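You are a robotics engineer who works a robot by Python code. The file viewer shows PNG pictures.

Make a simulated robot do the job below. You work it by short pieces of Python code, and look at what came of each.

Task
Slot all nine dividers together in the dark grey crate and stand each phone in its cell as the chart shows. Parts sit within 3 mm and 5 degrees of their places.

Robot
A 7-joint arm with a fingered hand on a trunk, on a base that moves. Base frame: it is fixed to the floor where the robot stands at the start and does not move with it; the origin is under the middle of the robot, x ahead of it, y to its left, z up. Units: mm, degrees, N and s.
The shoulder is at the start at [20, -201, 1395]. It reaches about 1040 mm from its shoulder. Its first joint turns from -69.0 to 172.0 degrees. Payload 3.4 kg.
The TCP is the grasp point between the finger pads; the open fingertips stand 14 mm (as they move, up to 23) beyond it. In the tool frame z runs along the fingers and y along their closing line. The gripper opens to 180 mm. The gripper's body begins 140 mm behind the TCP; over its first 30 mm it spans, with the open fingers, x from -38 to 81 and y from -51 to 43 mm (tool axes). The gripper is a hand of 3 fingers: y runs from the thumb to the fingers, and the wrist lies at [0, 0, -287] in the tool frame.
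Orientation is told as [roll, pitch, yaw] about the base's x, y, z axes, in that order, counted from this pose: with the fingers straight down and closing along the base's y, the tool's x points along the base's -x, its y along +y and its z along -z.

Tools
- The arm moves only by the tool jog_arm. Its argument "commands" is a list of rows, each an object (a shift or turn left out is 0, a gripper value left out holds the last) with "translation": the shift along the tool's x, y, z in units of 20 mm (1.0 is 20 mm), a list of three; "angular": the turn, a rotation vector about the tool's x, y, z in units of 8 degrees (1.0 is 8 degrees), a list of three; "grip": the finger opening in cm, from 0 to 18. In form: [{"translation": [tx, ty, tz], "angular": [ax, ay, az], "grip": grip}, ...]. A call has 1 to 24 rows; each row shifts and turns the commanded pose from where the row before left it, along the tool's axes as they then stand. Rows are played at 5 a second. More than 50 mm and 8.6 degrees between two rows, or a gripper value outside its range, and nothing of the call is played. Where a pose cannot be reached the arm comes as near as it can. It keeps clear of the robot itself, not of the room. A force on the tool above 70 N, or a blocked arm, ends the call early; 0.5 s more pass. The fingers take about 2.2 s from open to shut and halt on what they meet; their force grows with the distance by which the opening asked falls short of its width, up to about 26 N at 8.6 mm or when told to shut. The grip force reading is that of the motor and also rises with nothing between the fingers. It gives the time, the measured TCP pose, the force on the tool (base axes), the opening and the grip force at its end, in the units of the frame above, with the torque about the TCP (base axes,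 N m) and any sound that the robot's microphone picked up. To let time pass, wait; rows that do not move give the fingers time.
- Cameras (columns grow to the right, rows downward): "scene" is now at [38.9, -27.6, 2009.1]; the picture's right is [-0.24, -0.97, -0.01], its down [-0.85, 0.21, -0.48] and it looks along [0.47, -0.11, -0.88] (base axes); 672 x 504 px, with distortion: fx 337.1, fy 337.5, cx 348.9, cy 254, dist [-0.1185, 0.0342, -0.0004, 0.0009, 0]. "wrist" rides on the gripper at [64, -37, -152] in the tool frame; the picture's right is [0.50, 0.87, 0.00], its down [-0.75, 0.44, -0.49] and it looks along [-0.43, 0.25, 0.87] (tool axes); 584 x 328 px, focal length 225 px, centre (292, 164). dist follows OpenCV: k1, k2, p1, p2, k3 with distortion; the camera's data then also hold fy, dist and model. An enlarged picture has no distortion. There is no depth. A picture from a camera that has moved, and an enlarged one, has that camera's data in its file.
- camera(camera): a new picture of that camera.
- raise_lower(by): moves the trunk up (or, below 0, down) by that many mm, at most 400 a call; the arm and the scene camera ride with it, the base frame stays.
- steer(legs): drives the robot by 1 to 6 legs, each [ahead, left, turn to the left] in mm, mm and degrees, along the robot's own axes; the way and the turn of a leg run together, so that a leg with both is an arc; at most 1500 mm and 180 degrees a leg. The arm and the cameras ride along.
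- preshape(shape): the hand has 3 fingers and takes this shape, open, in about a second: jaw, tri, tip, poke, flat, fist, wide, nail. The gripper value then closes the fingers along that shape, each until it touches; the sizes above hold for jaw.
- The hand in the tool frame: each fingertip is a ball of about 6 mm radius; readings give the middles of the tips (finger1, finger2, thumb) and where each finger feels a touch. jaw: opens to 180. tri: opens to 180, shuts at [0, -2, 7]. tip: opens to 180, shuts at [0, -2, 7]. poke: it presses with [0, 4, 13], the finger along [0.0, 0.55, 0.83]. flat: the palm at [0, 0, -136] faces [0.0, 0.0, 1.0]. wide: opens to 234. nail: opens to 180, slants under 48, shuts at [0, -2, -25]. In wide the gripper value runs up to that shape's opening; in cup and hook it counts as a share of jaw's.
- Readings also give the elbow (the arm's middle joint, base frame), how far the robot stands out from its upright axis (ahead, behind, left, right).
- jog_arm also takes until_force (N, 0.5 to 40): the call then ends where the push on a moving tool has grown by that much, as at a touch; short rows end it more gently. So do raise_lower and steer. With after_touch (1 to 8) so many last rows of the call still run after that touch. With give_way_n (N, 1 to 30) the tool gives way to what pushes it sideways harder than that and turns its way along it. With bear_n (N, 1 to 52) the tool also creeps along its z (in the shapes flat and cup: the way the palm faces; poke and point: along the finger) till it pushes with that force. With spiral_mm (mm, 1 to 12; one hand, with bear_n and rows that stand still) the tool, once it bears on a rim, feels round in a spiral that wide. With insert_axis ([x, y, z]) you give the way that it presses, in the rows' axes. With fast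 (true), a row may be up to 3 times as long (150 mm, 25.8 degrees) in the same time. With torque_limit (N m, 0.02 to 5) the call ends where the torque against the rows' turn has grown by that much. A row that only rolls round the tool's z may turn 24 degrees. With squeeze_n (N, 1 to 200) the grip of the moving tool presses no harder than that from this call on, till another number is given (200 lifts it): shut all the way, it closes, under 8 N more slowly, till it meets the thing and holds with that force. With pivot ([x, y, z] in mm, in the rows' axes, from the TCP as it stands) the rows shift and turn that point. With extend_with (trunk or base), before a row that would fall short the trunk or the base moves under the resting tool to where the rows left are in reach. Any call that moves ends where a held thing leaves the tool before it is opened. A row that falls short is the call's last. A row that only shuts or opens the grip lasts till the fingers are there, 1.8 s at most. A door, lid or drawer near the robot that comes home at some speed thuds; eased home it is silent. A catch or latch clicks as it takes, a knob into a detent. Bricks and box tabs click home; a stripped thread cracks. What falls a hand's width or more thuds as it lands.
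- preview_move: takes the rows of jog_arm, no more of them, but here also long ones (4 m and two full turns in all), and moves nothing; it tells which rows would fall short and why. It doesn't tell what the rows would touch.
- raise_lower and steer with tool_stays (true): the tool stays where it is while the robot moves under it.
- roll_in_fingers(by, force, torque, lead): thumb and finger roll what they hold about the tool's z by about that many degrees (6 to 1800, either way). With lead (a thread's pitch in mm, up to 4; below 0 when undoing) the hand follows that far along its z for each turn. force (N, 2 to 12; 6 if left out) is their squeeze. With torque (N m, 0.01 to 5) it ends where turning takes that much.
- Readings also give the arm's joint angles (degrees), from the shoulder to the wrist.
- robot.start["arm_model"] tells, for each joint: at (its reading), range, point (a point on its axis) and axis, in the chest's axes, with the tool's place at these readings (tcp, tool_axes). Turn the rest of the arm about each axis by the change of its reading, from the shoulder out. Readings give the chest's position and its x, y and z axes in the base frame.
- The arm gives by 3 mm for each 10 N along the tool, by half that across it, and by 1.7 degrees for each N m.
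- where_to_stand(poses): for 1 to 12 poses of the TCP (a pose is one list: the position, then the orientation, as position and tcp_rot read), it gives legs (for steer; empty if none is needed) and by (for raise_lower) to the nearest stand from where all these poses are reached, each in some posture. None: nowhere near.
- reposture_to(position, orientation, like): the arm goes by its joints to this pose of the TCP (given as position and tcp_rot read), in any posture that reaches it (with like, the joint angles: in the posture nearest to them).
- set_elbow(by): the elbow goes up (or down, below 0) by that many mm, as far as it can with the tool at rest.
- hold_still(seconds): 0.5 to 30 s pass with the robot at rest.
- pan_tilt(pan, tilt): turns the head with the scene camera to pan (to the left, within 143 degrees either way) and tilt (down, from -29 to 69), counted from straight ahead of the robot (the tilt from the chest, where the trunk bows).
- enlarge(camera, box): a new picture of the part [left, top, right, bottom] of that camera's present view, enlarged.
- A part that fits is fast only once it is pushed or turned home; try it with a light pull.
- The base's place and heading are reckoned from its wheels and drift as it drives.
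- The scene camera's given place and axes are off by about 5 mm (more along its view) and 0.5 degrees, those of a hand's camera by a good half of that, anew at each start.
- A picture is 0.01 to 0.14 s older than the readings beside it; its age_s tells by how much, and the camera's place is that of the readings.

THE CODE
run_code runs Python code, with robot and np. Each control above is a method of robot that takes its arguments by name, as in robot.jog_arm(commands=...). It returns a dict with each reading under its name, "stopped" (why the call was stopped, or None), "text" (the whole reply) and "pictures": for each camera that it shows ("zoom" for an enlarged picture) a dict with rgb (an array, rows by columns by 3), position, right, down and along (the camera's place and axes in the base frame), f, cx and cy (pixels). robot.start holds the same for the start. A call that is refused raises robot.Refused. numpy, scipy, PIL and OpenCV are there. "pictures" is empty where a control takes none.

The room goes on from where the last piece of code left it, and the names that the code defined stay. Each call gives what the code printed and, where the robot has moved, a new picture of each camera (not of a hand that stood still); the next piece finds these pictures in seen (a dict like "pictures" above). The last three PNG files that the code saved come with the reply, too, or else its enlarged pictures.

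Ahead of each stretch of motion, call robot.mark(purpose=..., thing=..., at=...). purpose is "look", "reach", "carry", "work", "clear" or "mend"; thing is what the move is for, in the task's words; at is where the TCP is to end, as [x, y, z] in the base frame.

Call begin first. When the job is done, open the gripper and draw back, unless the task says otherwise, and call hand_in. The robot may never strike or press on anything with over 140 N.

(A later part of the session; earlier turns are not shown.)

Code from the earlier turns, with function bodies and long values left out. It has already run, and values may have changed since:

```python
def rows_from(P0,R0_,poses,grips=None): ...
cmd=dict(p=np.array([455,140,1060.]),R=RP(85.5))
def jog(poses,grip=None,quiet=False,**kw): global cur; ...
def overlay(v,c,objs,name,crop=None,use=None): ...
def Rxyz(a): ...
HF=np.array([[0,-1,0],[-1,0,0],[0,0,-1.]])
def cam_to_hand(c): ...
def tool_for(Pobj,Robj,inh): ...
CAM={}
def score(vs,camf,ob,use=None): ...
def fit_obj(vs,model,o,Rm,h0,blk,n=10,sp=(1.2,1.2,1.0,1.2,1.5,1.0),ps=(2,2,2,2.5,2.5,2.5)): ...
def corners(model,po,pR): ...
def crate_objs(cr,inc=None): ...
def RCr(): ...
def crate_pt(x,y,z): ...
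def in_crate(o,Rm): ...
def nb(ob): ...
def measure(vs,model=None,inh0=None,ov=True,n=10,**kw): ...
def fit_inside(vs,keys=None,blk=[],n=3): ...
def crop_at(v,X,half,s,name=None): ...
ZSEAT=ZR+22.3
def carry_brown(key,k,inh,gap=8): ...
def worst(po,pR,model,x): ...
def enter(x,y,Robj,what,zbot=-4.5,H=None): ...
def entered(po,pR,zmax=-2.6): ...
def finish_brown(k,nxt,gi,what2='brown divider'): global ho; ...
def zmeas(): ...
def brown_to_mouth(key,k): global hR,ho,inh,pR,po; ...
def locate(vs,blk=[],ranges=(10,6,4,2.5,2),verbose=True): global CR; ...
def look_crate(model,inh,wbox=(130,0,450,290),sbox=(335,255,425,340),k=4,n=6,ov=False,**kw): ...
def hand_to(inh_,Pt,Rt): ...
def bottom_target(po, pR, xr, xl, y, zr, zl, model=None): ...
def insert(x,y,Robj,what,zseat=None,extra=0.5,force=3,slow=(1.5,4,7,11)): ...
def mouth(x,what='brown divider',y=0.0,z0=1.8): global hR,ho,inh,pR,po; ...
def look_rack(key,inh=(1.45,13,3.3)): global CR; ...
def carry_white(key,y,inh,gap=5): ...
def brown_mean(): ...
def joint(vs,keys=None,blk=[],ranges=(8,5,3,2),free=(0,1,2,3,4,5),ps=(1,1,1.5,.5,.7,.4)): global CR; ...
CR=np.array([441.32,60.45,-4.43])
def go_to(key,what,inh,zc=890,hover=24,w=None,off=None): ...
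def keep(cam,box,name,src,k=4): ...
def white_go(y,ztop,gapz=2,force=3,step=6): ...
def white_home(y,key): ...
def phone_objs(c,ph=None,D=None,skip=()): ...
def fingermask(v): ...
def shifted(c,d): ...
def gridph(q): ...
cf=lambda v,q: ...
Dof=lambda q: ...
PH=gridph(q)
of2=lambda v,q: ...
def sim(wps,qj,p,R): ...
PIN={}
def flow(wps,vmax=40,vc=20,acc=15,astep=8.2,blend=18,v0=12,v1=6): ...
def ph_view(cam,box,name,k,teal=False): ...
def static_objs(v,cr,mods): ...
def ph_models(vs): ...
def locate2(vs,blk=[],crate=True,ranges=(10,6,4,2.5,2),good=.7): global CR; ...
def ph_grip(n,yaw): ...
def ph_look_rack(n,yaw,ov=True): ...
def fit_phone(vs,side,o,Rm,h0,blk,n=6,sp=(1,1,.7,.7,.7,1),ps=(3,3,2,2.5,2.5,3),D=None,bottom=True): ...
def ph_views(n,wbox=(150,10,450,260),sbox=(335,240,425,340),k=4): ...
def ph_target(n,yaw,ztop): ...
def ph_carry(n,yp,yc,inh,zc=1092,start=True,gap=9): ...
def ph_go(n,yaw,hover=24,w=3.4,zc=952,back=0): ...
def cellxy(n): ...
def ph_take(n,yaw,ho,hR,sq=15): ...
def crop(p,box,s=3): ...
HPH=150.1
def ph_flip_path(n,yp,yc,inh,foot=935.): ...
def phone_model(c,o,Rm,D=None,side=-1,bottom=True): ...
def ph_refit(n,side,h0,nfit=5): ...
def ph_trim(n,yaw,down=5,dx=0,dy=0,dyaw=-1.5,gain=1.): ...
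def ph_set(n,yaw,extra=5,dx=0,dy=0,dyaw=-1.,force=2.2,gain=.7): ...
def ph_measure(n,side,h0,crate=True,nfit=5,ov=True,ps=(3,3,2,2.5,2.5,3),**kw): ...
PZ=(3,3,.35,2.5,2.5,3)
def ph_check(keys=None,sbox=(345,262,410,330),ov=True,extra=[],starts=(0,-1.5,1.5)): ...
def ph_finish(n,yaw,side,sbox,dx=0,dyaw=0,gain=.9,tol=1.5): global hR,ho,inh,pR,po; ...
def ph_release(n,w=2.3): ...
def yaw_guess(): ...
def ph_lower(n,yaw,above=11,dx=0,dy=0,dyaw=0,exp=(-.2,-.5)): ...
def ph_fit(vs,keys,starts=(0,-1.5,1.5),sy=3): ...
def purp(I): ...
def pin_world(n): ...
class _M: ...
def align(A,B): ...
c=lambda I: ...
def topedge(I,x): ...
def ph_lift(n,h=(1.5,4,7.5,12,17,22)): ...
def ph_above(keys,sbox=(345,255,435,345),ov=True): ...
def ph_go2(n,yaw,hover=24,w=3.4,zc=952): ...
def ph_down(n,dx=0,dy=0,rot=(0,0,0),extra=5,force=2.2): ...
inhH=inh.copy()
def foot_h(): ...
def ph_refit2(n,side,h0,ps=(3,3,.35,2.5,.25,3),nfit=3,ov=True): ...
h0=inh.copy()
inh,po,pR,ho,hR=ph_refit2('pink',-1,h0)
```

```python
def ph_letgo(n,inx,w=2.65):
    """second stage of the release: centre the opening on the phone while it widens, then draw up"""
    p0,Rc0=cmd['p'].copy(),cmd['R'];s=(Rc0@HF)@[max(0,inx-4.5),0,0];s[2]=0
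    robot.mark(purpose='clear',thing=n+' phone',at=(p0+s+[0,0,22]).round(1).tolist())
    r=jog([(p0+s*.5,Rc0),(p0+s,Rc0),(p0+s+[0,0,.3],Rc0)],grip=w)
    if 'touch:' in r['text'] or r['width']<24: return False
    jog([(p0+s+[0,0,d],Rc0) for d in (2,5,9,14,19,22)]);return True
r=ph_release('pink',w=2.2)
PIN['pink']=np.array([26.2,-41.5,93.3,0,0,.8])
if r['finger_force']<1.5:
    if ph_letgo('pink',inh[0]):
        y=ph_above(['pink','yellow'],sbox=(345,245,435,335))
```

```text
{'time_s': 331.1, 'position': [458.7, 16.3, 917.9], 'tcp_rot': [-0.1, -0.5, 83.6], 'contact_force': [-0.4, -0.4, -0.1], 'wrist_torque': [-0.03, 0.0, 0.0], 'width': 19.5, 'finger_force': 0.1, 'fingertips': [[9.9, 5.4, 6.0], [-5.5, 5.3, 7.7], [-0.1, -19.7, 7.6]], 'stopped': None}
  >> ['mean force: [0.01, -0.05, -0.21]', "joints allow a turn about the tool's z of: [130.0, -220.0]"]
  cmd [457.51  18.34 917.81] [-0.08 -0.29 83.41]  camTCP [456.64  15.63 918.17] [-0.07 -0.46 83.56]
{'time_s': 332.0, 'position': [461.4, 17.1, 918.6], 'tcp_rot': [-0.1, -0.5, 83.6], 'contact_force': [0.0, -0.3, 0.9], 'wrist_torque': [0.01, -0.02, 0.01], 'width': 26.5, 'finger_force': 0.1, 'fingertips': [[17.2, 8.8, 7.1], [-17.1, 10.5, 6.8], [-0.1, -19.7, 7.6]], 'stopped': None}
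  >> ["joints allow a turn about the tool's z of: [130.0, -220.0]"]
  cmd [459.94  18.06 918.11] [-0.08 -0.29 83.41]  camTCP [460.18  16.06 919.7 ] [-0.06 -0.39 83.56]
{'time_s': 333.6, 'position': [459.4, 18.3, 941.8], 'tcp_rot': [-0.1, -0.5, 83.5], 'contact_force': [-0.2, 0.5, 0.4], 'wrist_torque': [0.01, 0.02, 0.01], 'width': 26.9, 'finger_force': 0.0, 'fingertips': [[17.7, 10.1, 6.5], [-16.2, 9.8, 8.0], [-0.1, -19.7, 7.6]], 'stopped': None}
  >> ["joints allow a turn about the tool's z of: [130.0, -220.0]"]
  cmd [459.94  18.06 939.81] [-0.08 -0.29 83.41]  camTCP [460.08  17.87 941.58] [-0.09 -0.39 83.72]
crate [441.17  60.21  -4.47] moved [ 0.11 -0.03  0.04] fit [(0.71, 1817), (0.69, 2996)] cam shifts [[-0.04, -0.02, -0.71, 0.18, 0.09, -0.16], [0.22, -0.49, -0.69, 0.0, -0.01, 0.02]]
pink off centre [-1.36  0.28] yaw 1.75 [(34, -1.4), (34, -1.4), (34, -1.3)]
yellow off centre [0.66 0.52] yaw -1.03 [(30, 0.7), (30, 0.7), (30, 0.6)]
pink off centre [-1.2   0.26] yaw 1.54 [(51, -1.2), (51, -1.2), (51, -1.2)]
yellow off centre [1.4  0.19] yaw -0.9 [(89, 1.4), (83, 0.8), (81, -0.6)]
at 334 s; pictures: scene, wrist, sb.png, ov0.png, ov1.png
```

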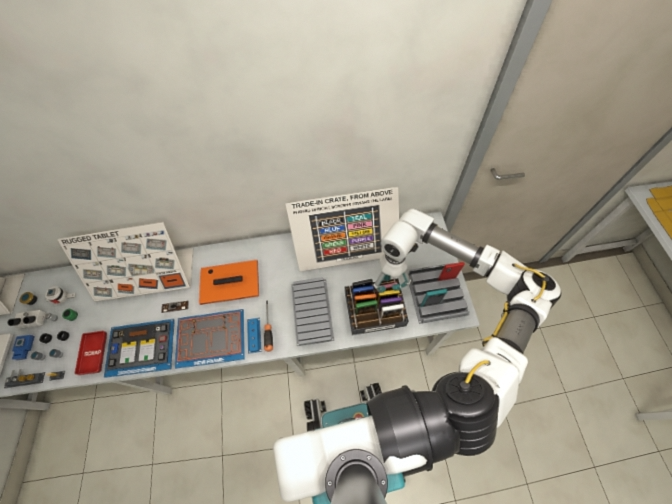

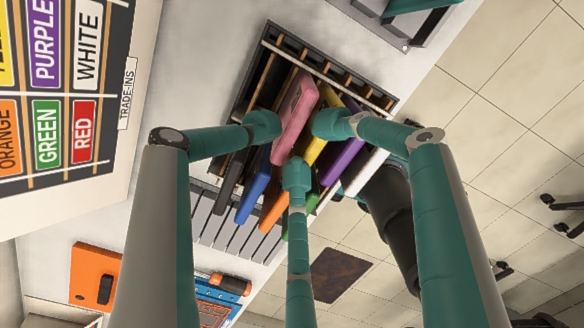

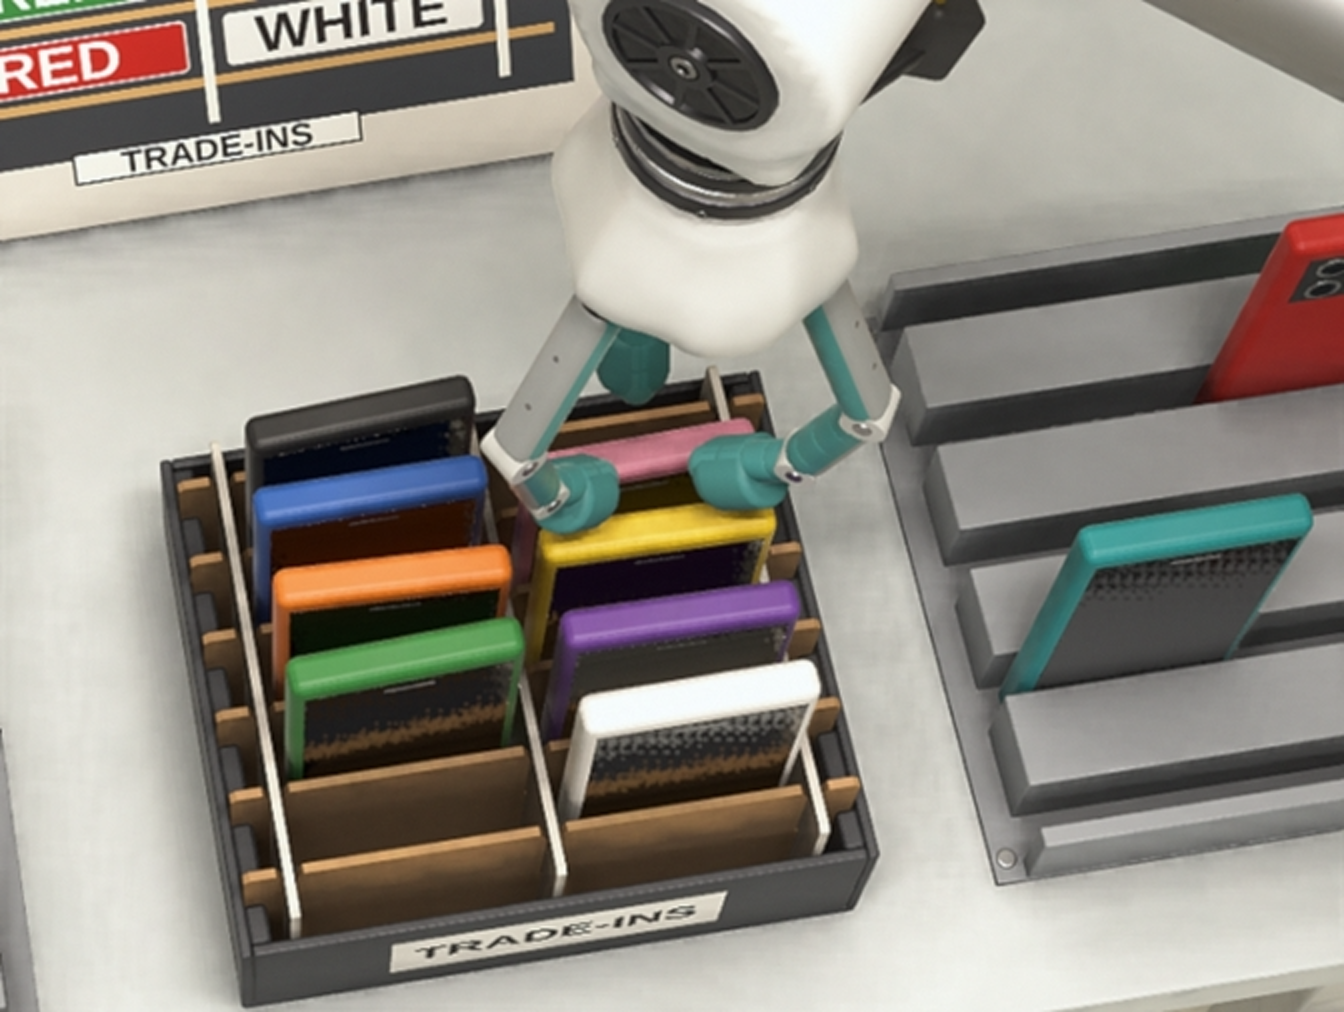

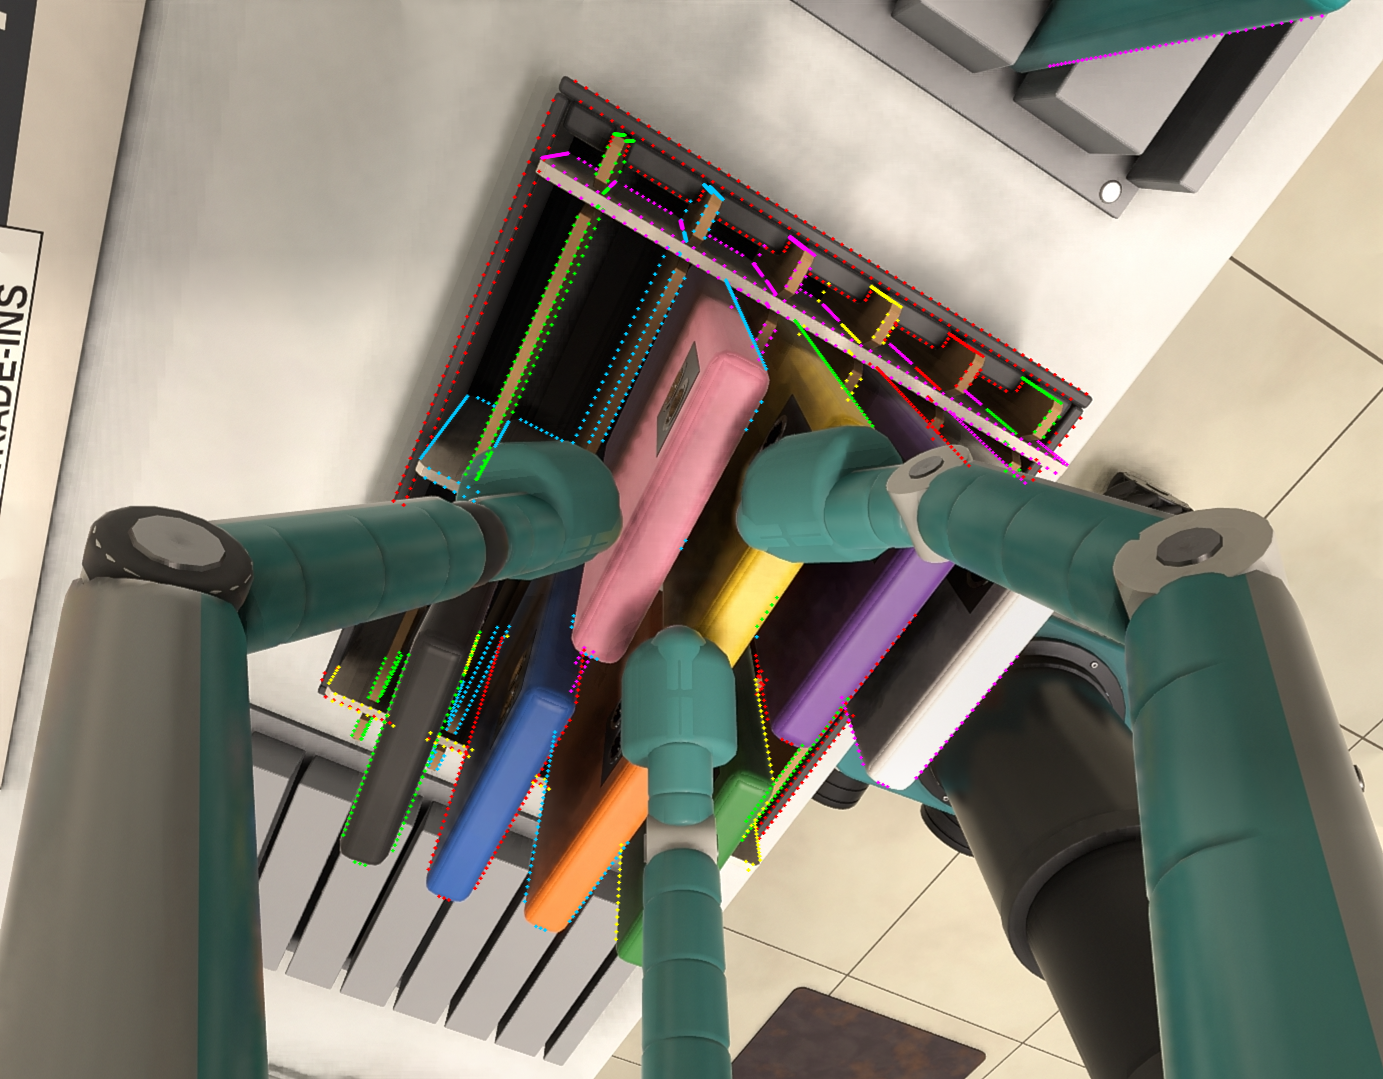

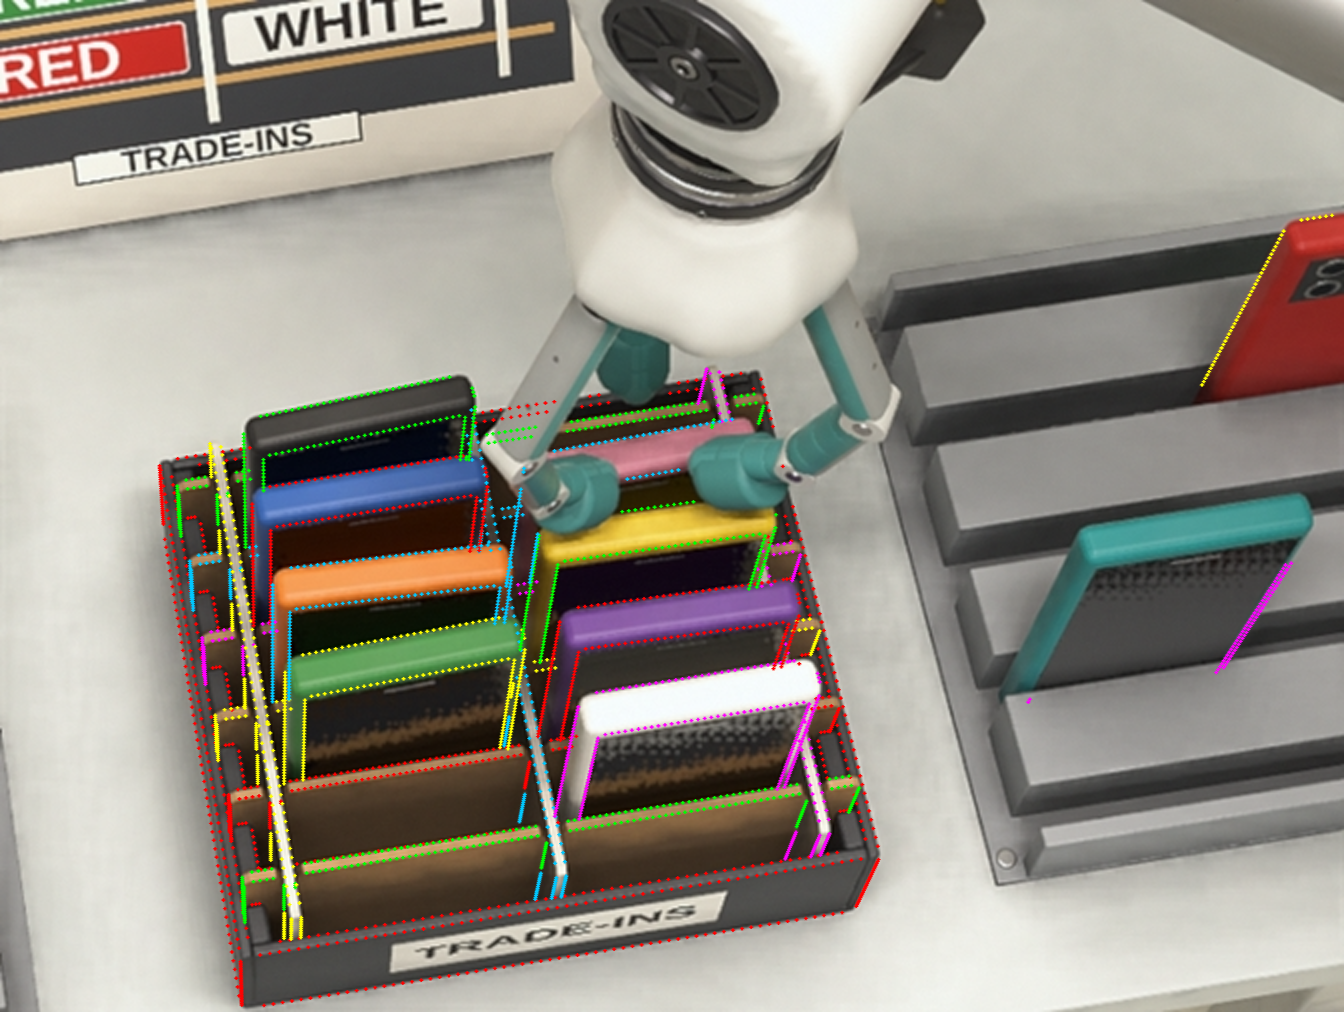

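```python
PIN['yellow']=np.array([.6,-41.6,93.3,0,0,-1.0]);PIN['pink']=np.array([25.4,-41.7,93.3,0,0,1.6])
r=ph_go2('teal',85.5)
ho,hR=ph_look_rack('teal',85.5)
PINb={k:v.copy() for k,v in PIN.items()}
ph_check(keys=['white','purple','yellow','pink'],sbox=(345,265,412,335))
```

```text
8 every row is in reach
{'time_s': 336.0, 'position': [392.0, -143.5, 942.2], 'tcp_rot': [0.0, 0.1, 85.5], 'contact_force': [0.9, 0.2, 0.4], 'wrist_torque': [0.02, -0.01, -0.01], 'width': 34.1, 'finger_force': 0.0, 'fingertips': [[20.5, 11.7, 7.2], [-20.7, 11.9, 7.3], [0.1, -22.7, 7.6]], 'stopped': None}
  >> ["joints allow a turn about the tool's z of: [140.0, -200.0]"]
  cmd [ 393.09 -143.15  940.  ] [ 0.    0.   85.56]  camTCP [ 392.53 -144.67  942.44] [-0.14  0.06 85.48]
crate [441.17  60.21  -4.47] moved [0. 0. 0.] fit [(0.77, 1067)] cam shifts [[0.79, 3.22, -0.36, 0.15, 0.04, -0.01]]
hand-cmd [0.13 2.11 2.27] to go [ -0.13  -1.81 -25.47] rot [-0.08  0.1   0.09]
crate [440.86  60.5   -4.51] moved [-0.32  0.28 -0.05] fit [(0.67, 3093)] cam shifts [[-0.11, -0.38, -0.2, 0.03, 0.0, -0.01]]
white off centre [-0.8  -0.54] yaw 0.31 [(75, np.float64(-0.8)), (74, np.float64(-0.8)), (74, np.float64(-0.8))]
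purple off centre [-0.85 -0.35] yaw -0.87 [(45, np.float64(-0.9)), (44, np.float64(-0.9)), (44, np.float64(-0.9))]
yellow off centre [0.69 0.47] yaw -0.92 [(69, np.float64(0.7)), (69, np.float64(0.7)), (55, np.float64(-0.6))]
pink off centre [-1.25  0.41] yaw 1.4 [(41, np.float64(-1.3)), (40, np.float64(-1.3)), (34, np.float64(-2.6))]
at 336 s; pictures: scene, wrist, ov0.png, sc.png, ov1.png
```

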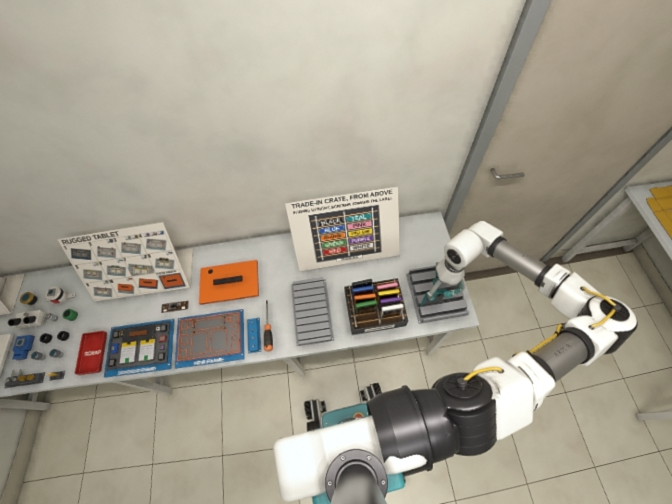

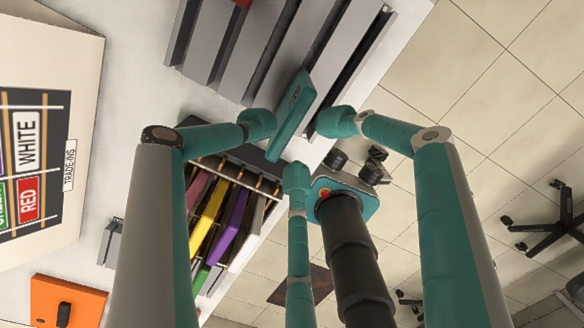

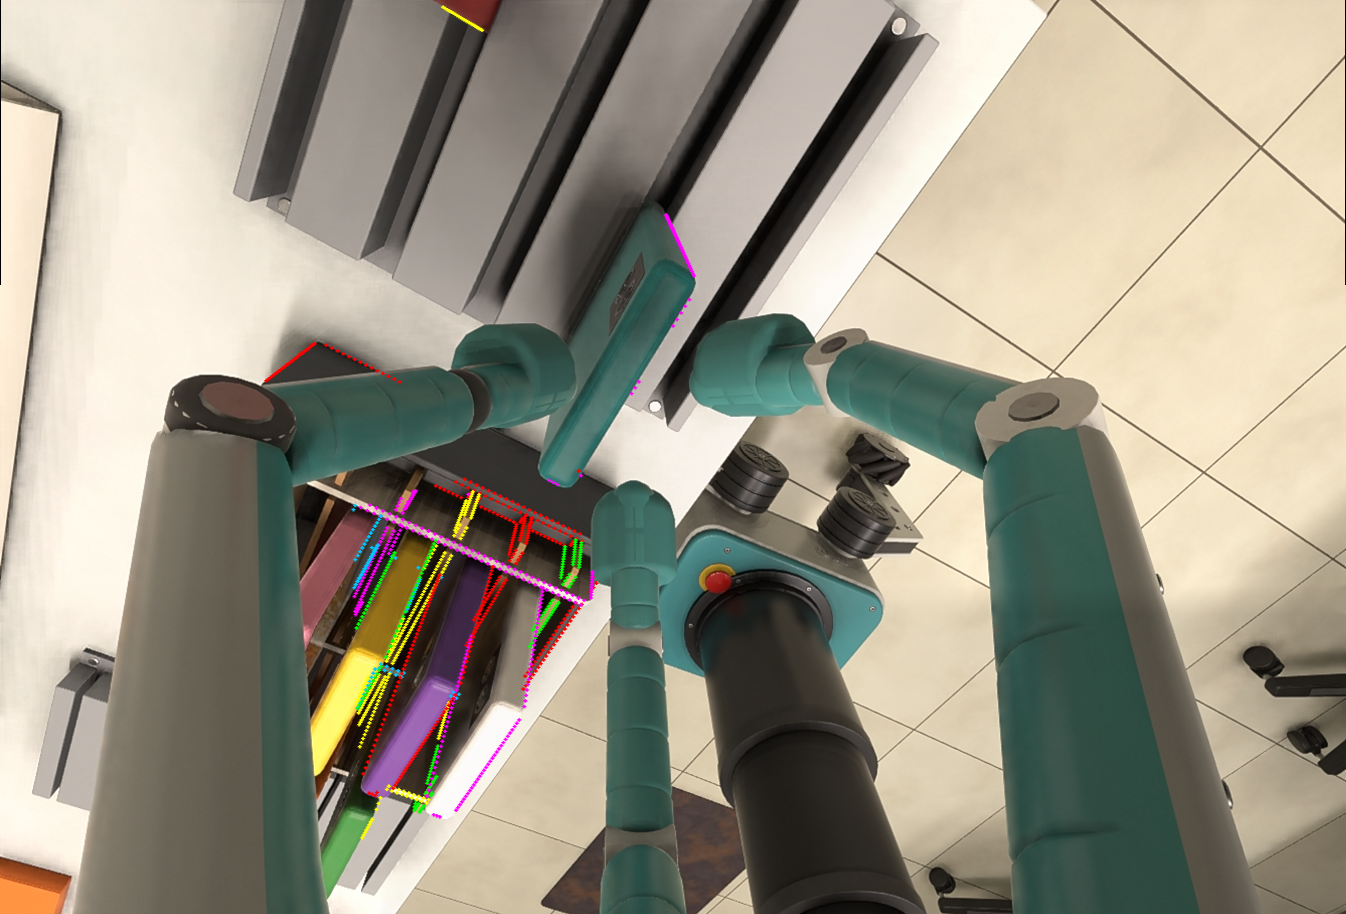

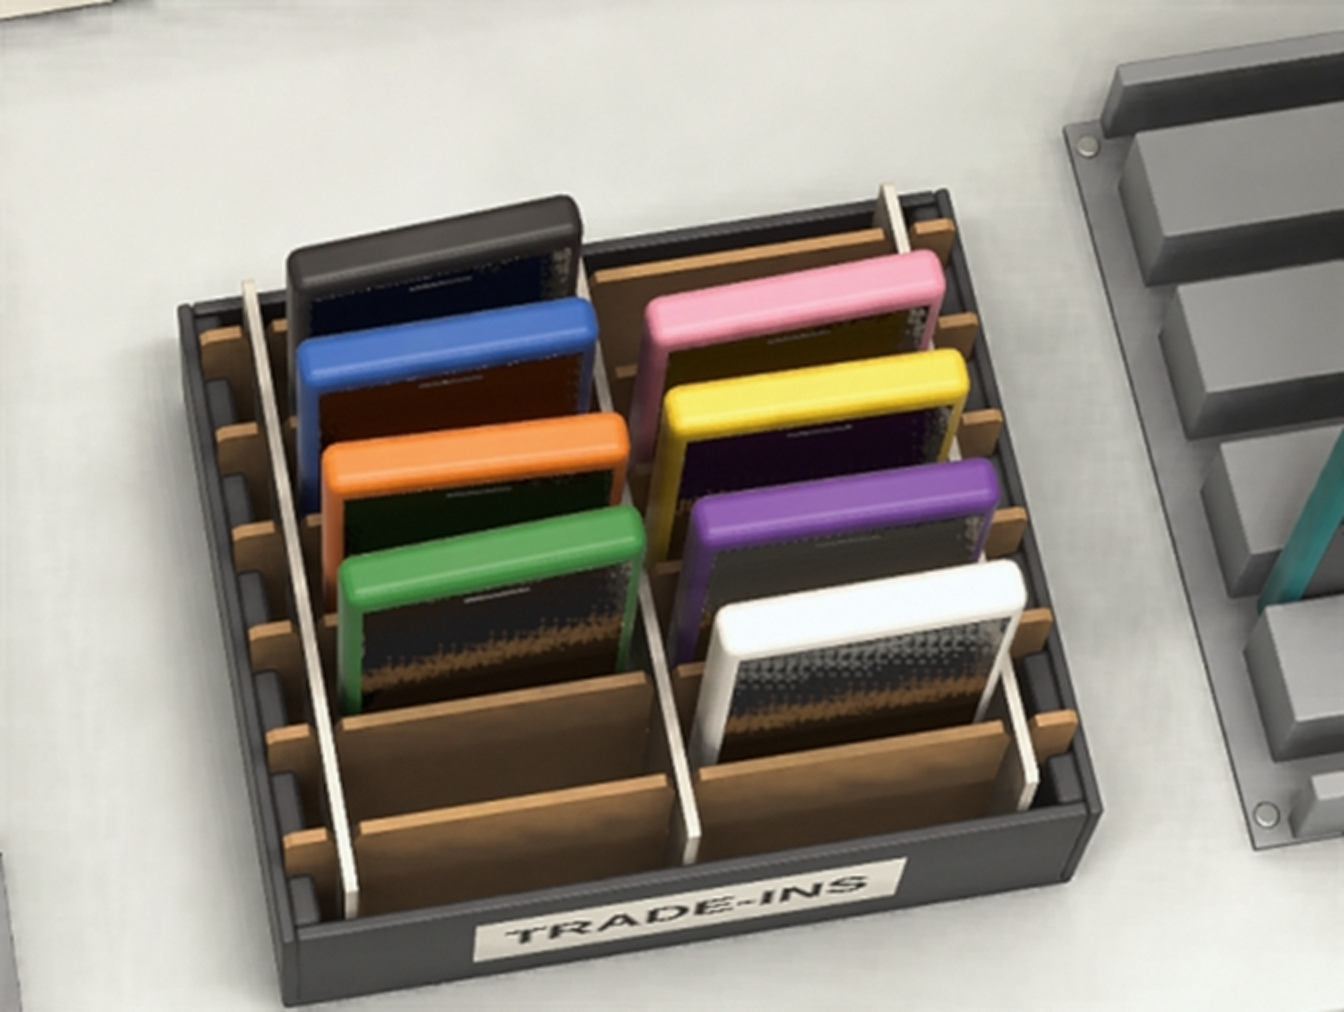

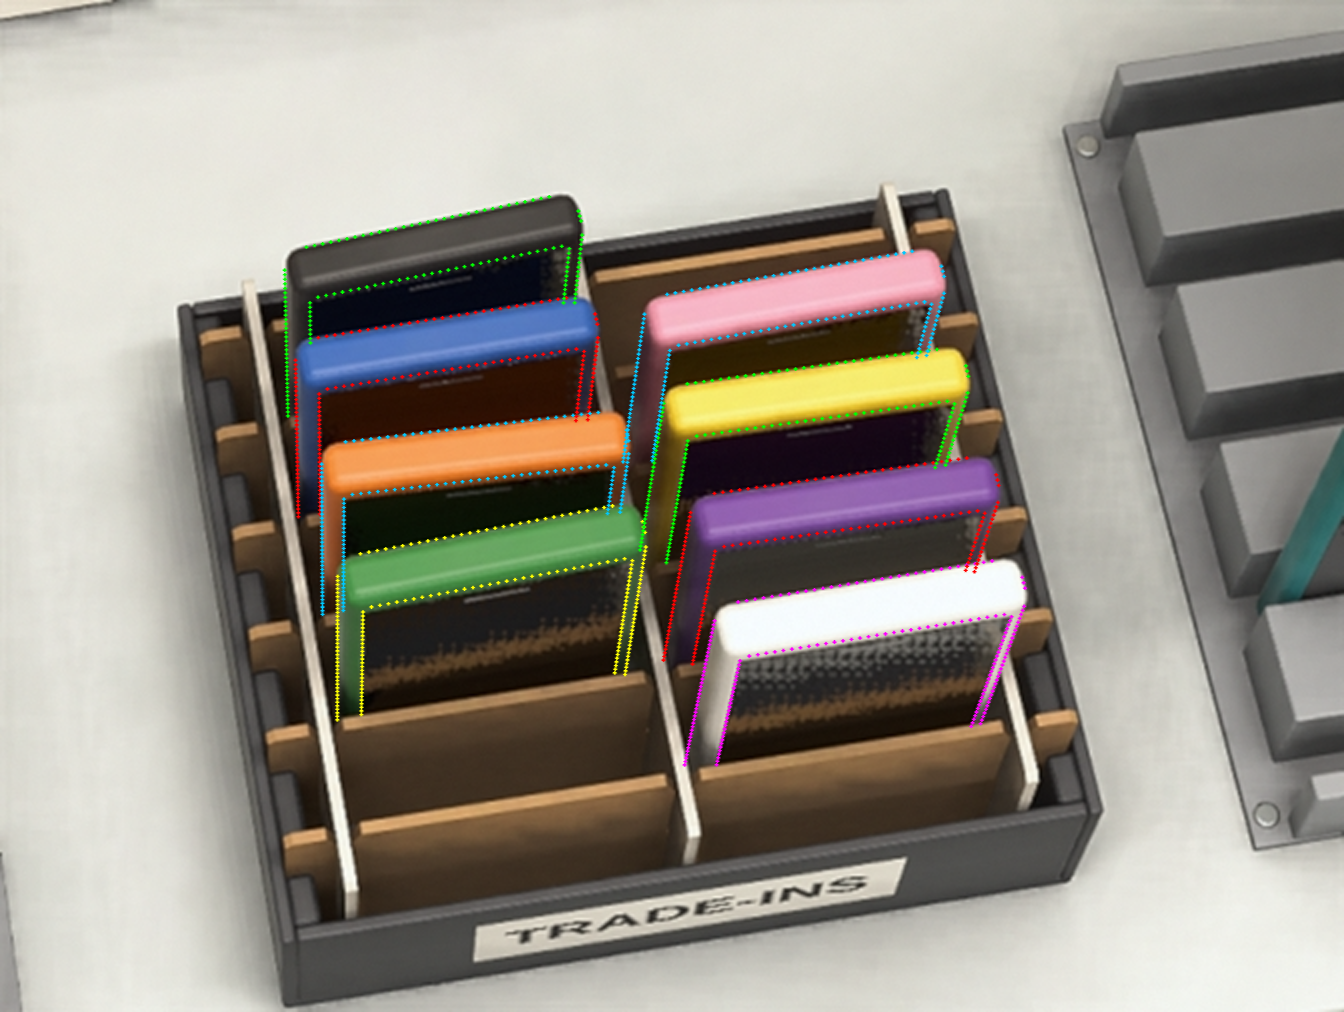

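```python
ok=ph_take('teal',85.5,ho+[0.2,-.6,-2.0],hR);print(ok)
if ok:
    pb=PH.pop('teal')
    inh0,po,pR,ho,hR=ph_measure('teal',-1,[5.8,0.5,.8,0,0,yaw_guess()],crate=False,sbox=(400,250,490,330),nfit=3,ov=True)
```

```text
{'time_s': 337.4, 'position': [391.7, -145.6, 915.8], 'tcp_rot': [0.0, 0.1, 85.5], 'contact_force': [-0.9, 0.4, -0.6], 'wrist_torque': [-0.02, 0.03, -0.06], 'width': 34.1, 'finger_force': 0.1, 'fingertips': [[20.5, 11.7, 7.2], [-20.7, 11.9, 7.3], [0.1, -22.7, 7.6]], 'stopped': None}
  >> ["joints allow a turn about the tool's z of: [140.0, -200.0]"]
  cmd [ 392.75 -144.36  916.53] [ 0.    0.   85.56]  camTCP [ 392.6  -144.34  916.63] [-0.09  0.01 85.48]
{'time_s': 339.4, 'position': [393.1, -146.3, 915.5], 'tcp_rot': [0.0, 0.1, 85.5], 'contact_force': [-0.3, -0.6, 0.0], 'wrist_torque': [-0.05, -0.04, -0.01], 'width': 13.7, 'finger_force': 15.1, 'fingertips': [[3.9, 4.9, 6.4], [-5.1, 5.3, 5.2], [-0.4, -16.1, 7.4]], 'stopped': None}
  >> ['mean force: [-0.11, -0.16, 0.01]', 'touch: [[2.6, 1.9, 5.9], [-2.8, 3.7, 5.9], [-0.2, -11.6, 6.9]]', "joints allow a turn about the tool's z of: [140.0, -200.0]"]
  cmd [ 392.75 -144.36  916.53] [ 0.    0.   85.56]  camTCP [ 392.06 -144.99  916.48] [-0.14 -0.06 85.55]
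True
crate [440.86  60.5   -4.51] moved [0. 0. 0.] fit [(0.79, 795), (0.6, 765)] cam shifts [[1.03, 1.81, -0.59, 0.03, 0.09, -0.08], [0.11, 0.07, -0.27, 0.01, 0.0, -0.01]]
     53 [(0.96, 58), (0.36, 225)] [ 5.01  1.08  2.04  0.17  0.06 -0.03]
     52 [(0.96, 58), (0.36, 225)] [ 5.01  1.08  2.03  0.18  0.07 -0.03]
     52 [(0.97, 58), (0.36, 225)] [ 5.02  1.08  2.04  0.18  0.08 -0.03]
     sd [0.14 0.14 0.27 0.27 0.35 0.14]
hand-cmd [ 0.2   1.32 -0.56] top in crate [ -26.73 -205.6    91.7 ] [ 0.26  0.   -0.05] bottom [ -26.74 -204.93  -58.39] cell [ 53.5 -42. ]
at 339 s; pictures: scene, wrist, sb.png, ov0.png, ov1.png
```

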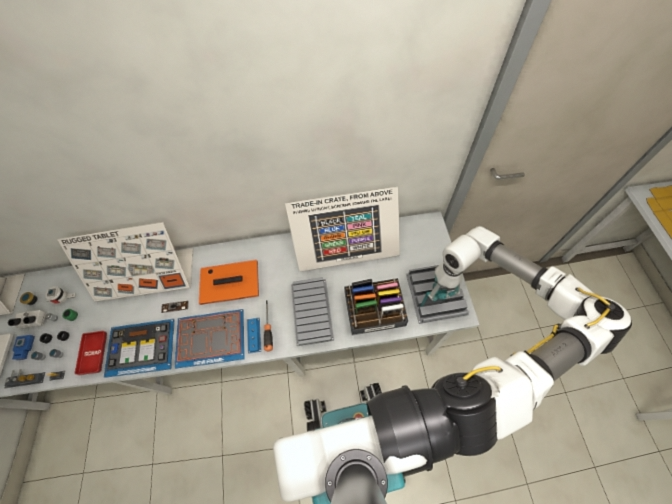

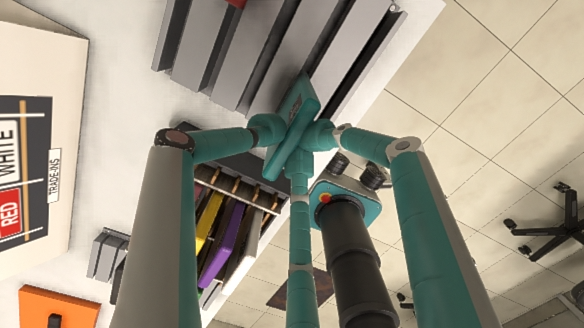

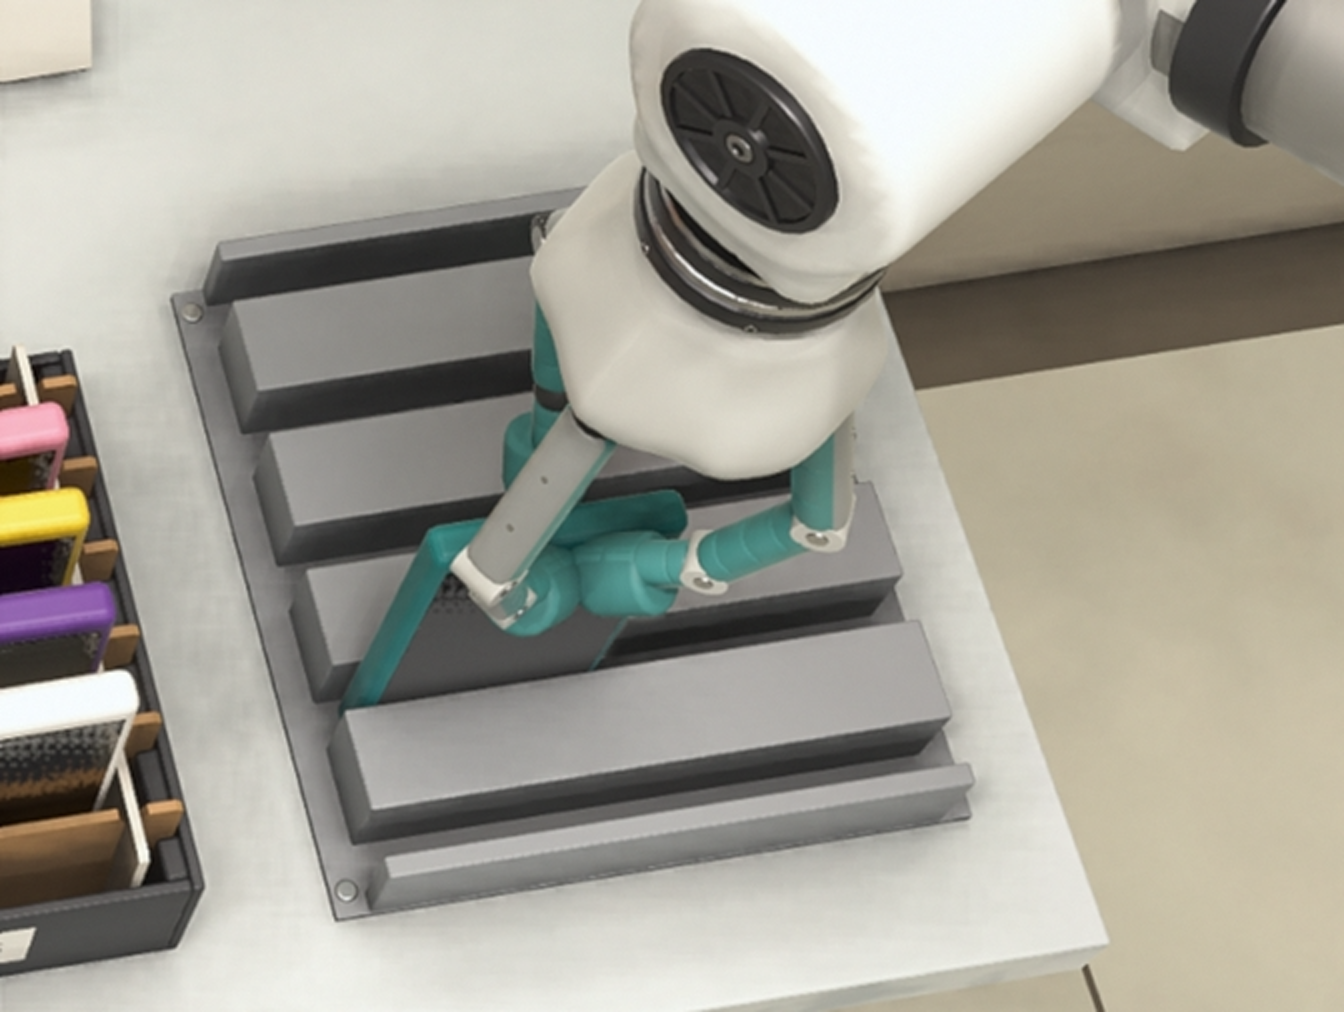

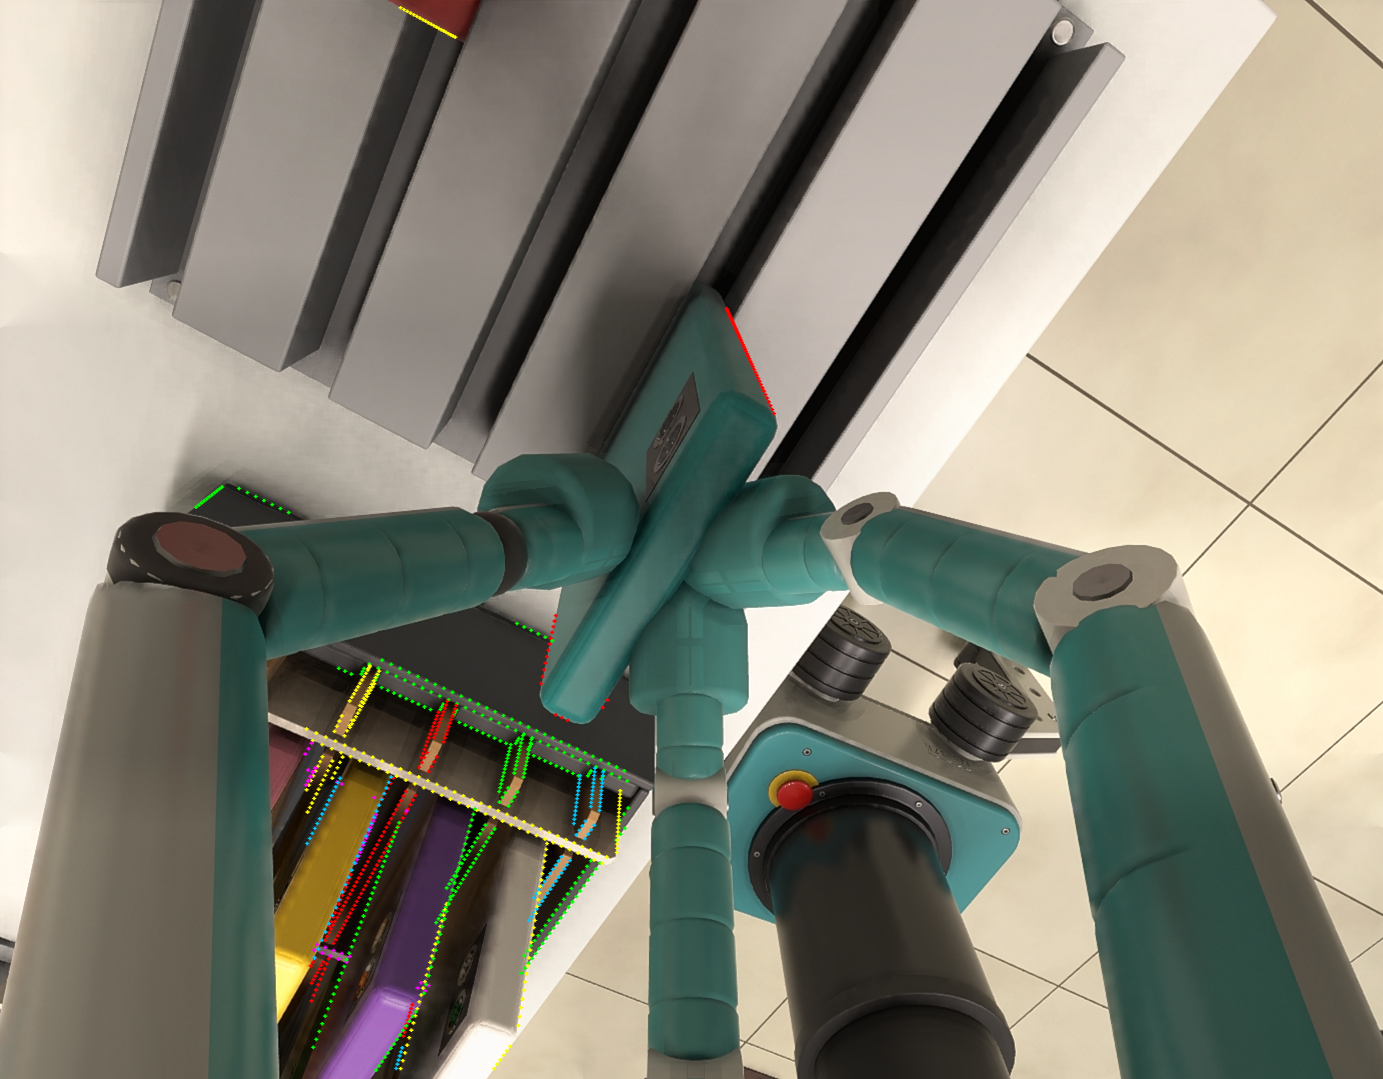

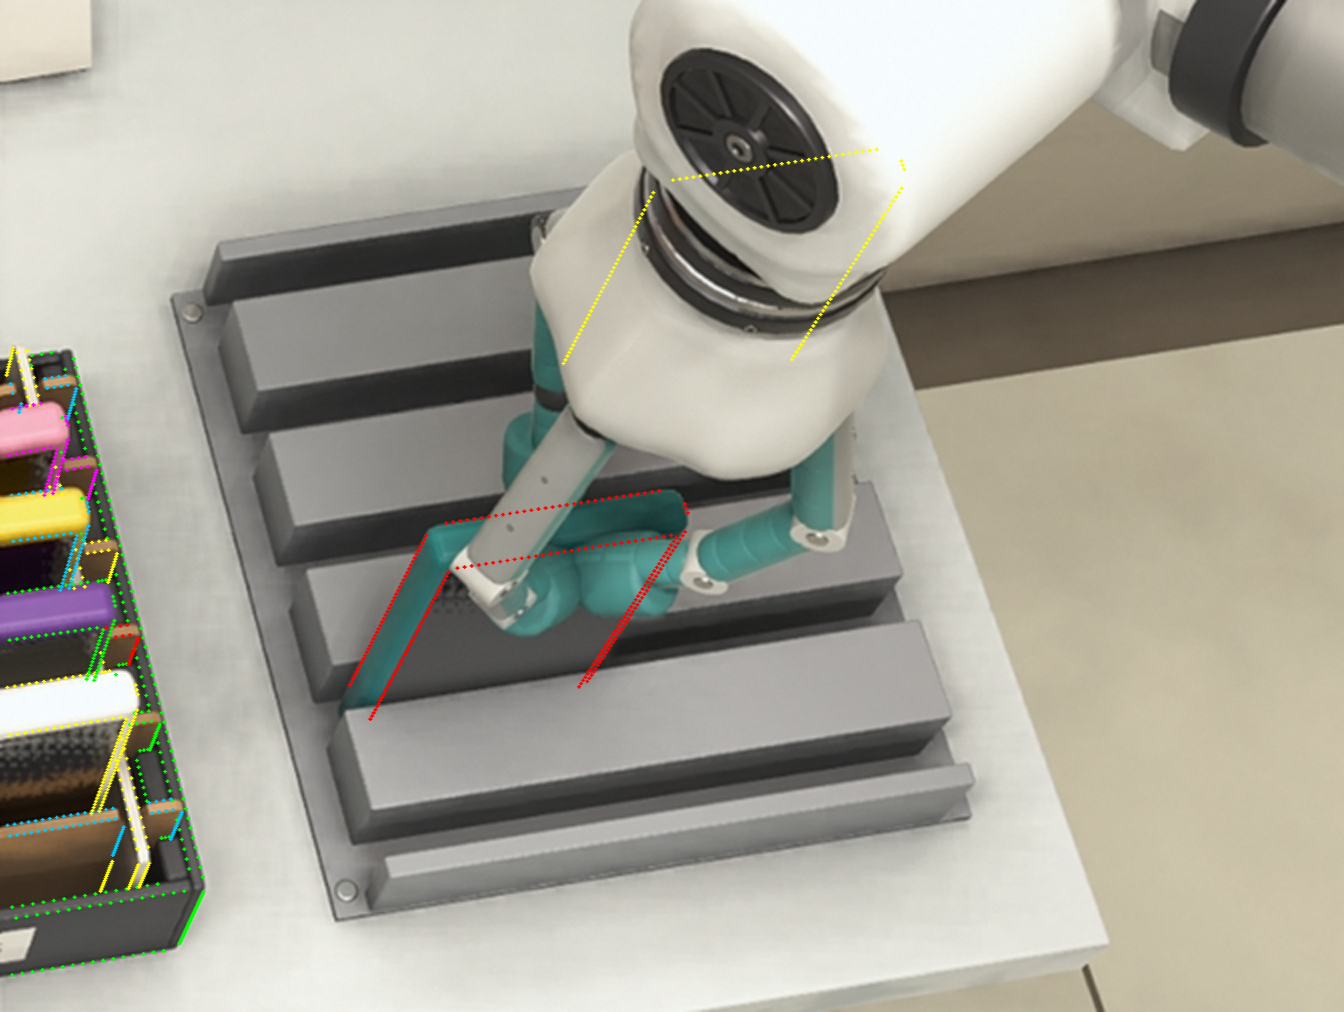

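```python
inh=inh0.copy();inh[0]=5.8;inh[5]=-.5;inh[3:5]=[-.3,0]
Pt,Rt_=ph_target('teal',85.5,ZSEAT+12+HPH);pt,Rt=tool_for(Pt,Rt_,inh);pt=pt+[0,.5,0]
p0,Rc0=cmd['p'].copy(),cmd['R'];zc=ZSEAT+HPH+29
robot.mark(purpose='carry',thing='teal phone',at=pt.round(1).tolist())
ps=[(p0+[0,0,d],Rc0) for d in (4,12,24)];cmd['p']=ps[-1][0]
mid=pt+RCr()@[5,-104,0];mid[2]=zc
ps+=flow([(np.r_[p0[:2],zc],Rc0,20),(mid,Rt,24),(np.r_[pt[:2],zc],Rt,12),(pt,Rt)],vmax=34,acc=10,blend=20,v0=14,v1=5);cmd['p']=p0
for p,_ in ps:print(in_crate(p,np.eye(3))[0]+[5.8,1,-148])
t=robot.preview_move(commands=rows_from(cmd['p'],cmd['R'],ps[:24]))['text'].split('\n')[0];print(len(ps),t)
if len(ps)<=24 and 'every row' in t:
    r=jog(ps)
    print(yaw_guess())
    h0=inh.copy();h0[5]=yaw_guess()
    inh,po,pR,ho,hR=ph_measure('teal',-1,h0,sbox=(345,235,435,335),ps=(3,3,.8,2.5,2.5,3))
```

```text
[ -26.04 -207.01  -53.78]
[ -26.04 -207.01  -45.78]
[ -26.04 -207.01  -33.78]
[ -26.04 -207.01  -15.95]
[ -26.04 -207.01   11.79]
[ -25.49 -206.61   39.84]
[ -17.5  -200.8    51.81]
[   3.74 -185.38   53.4 ]
[  30.3  -166.08   53.4 ]
[  51.95 -147.36   53.4 ]
[  57.47 -124.82   53.4 ]
[ 55.9  -92.14  53.4 ]
[ 54.52 -63.41  53.4 ]
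[ 53.82 -48.87  50.24]
[ 53.47 -41.62  43.88]
[ 53.47 -41.62  34.35]
16 every row is in reach
{'time_s': 343.1, 'position': [484.3, 10.8, 1009.7], 'tcp_rot': [0.0, -0.2, 86.0], 'contact_force': [0.0, -0.6, -2.0], 'wrist_torque': [-0.01, 0.02, -0.01], 'width': 13.6, 'finger_force': 15.4, 'fingertips': [[3.9, 4.9, 6.4], [-4.1, 5.1, 6.5], [-0.1, -15.3, 5.6]], 'stopped': None}
  >> ['touch: [[2.0, 2.8, 6.1], [-1.9, 3.7, 6.0], [0.1, -11.6, 6.4]]', "joints allow a turn about the tool's z of: [130.0, -210.0]"]
  cmd [ 485.03   14.26 1008.67] [-0.   -0.3  85.99]  camTCP [ 484.56   11.38 1008.48] [-0.02 -0.17 85.98]
-0.12999999999999984
crate [441.27  60.43  -4.5 ] moved [ 0.41 -0.07  0.01] fit [(0.75, 1581), (0.72, 2946)] cam shifts [[0.62, 1.33, -0.59, 0.19, 0.07, 0.03], [0.37, -0.27, -0.89, 0.01, -0.0, 0.0]]
     123 [(0.92, 90), (0.58, 241)] [ 4.98  1.17  2.06 -0.52  0.18 -0.41]
     123 [(0.92, 90), (0.58, 241)] [ 4.95  1.18  2.09 -0.53  0.16 -0.4 ]
     122 [(0.92, 90), (0.57, 241)] [ 4.95  1.18  2.09 -0.53  0.16 -0.39]
     sd [0.12 0.11 0.27 0.07 0.07 0.13]
hand-cmd [-0.06 -1.07 -0.53] top in crate [ 52.24 -42.46 183.88] [-0.17  0.24  0.1 ] bottom [ 51.61 -42.91  33.78] cell [ 53.5 -42. ]
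at 343 s; pictures: scene, wrist, sb.png, ov0.png, ov1.png
```

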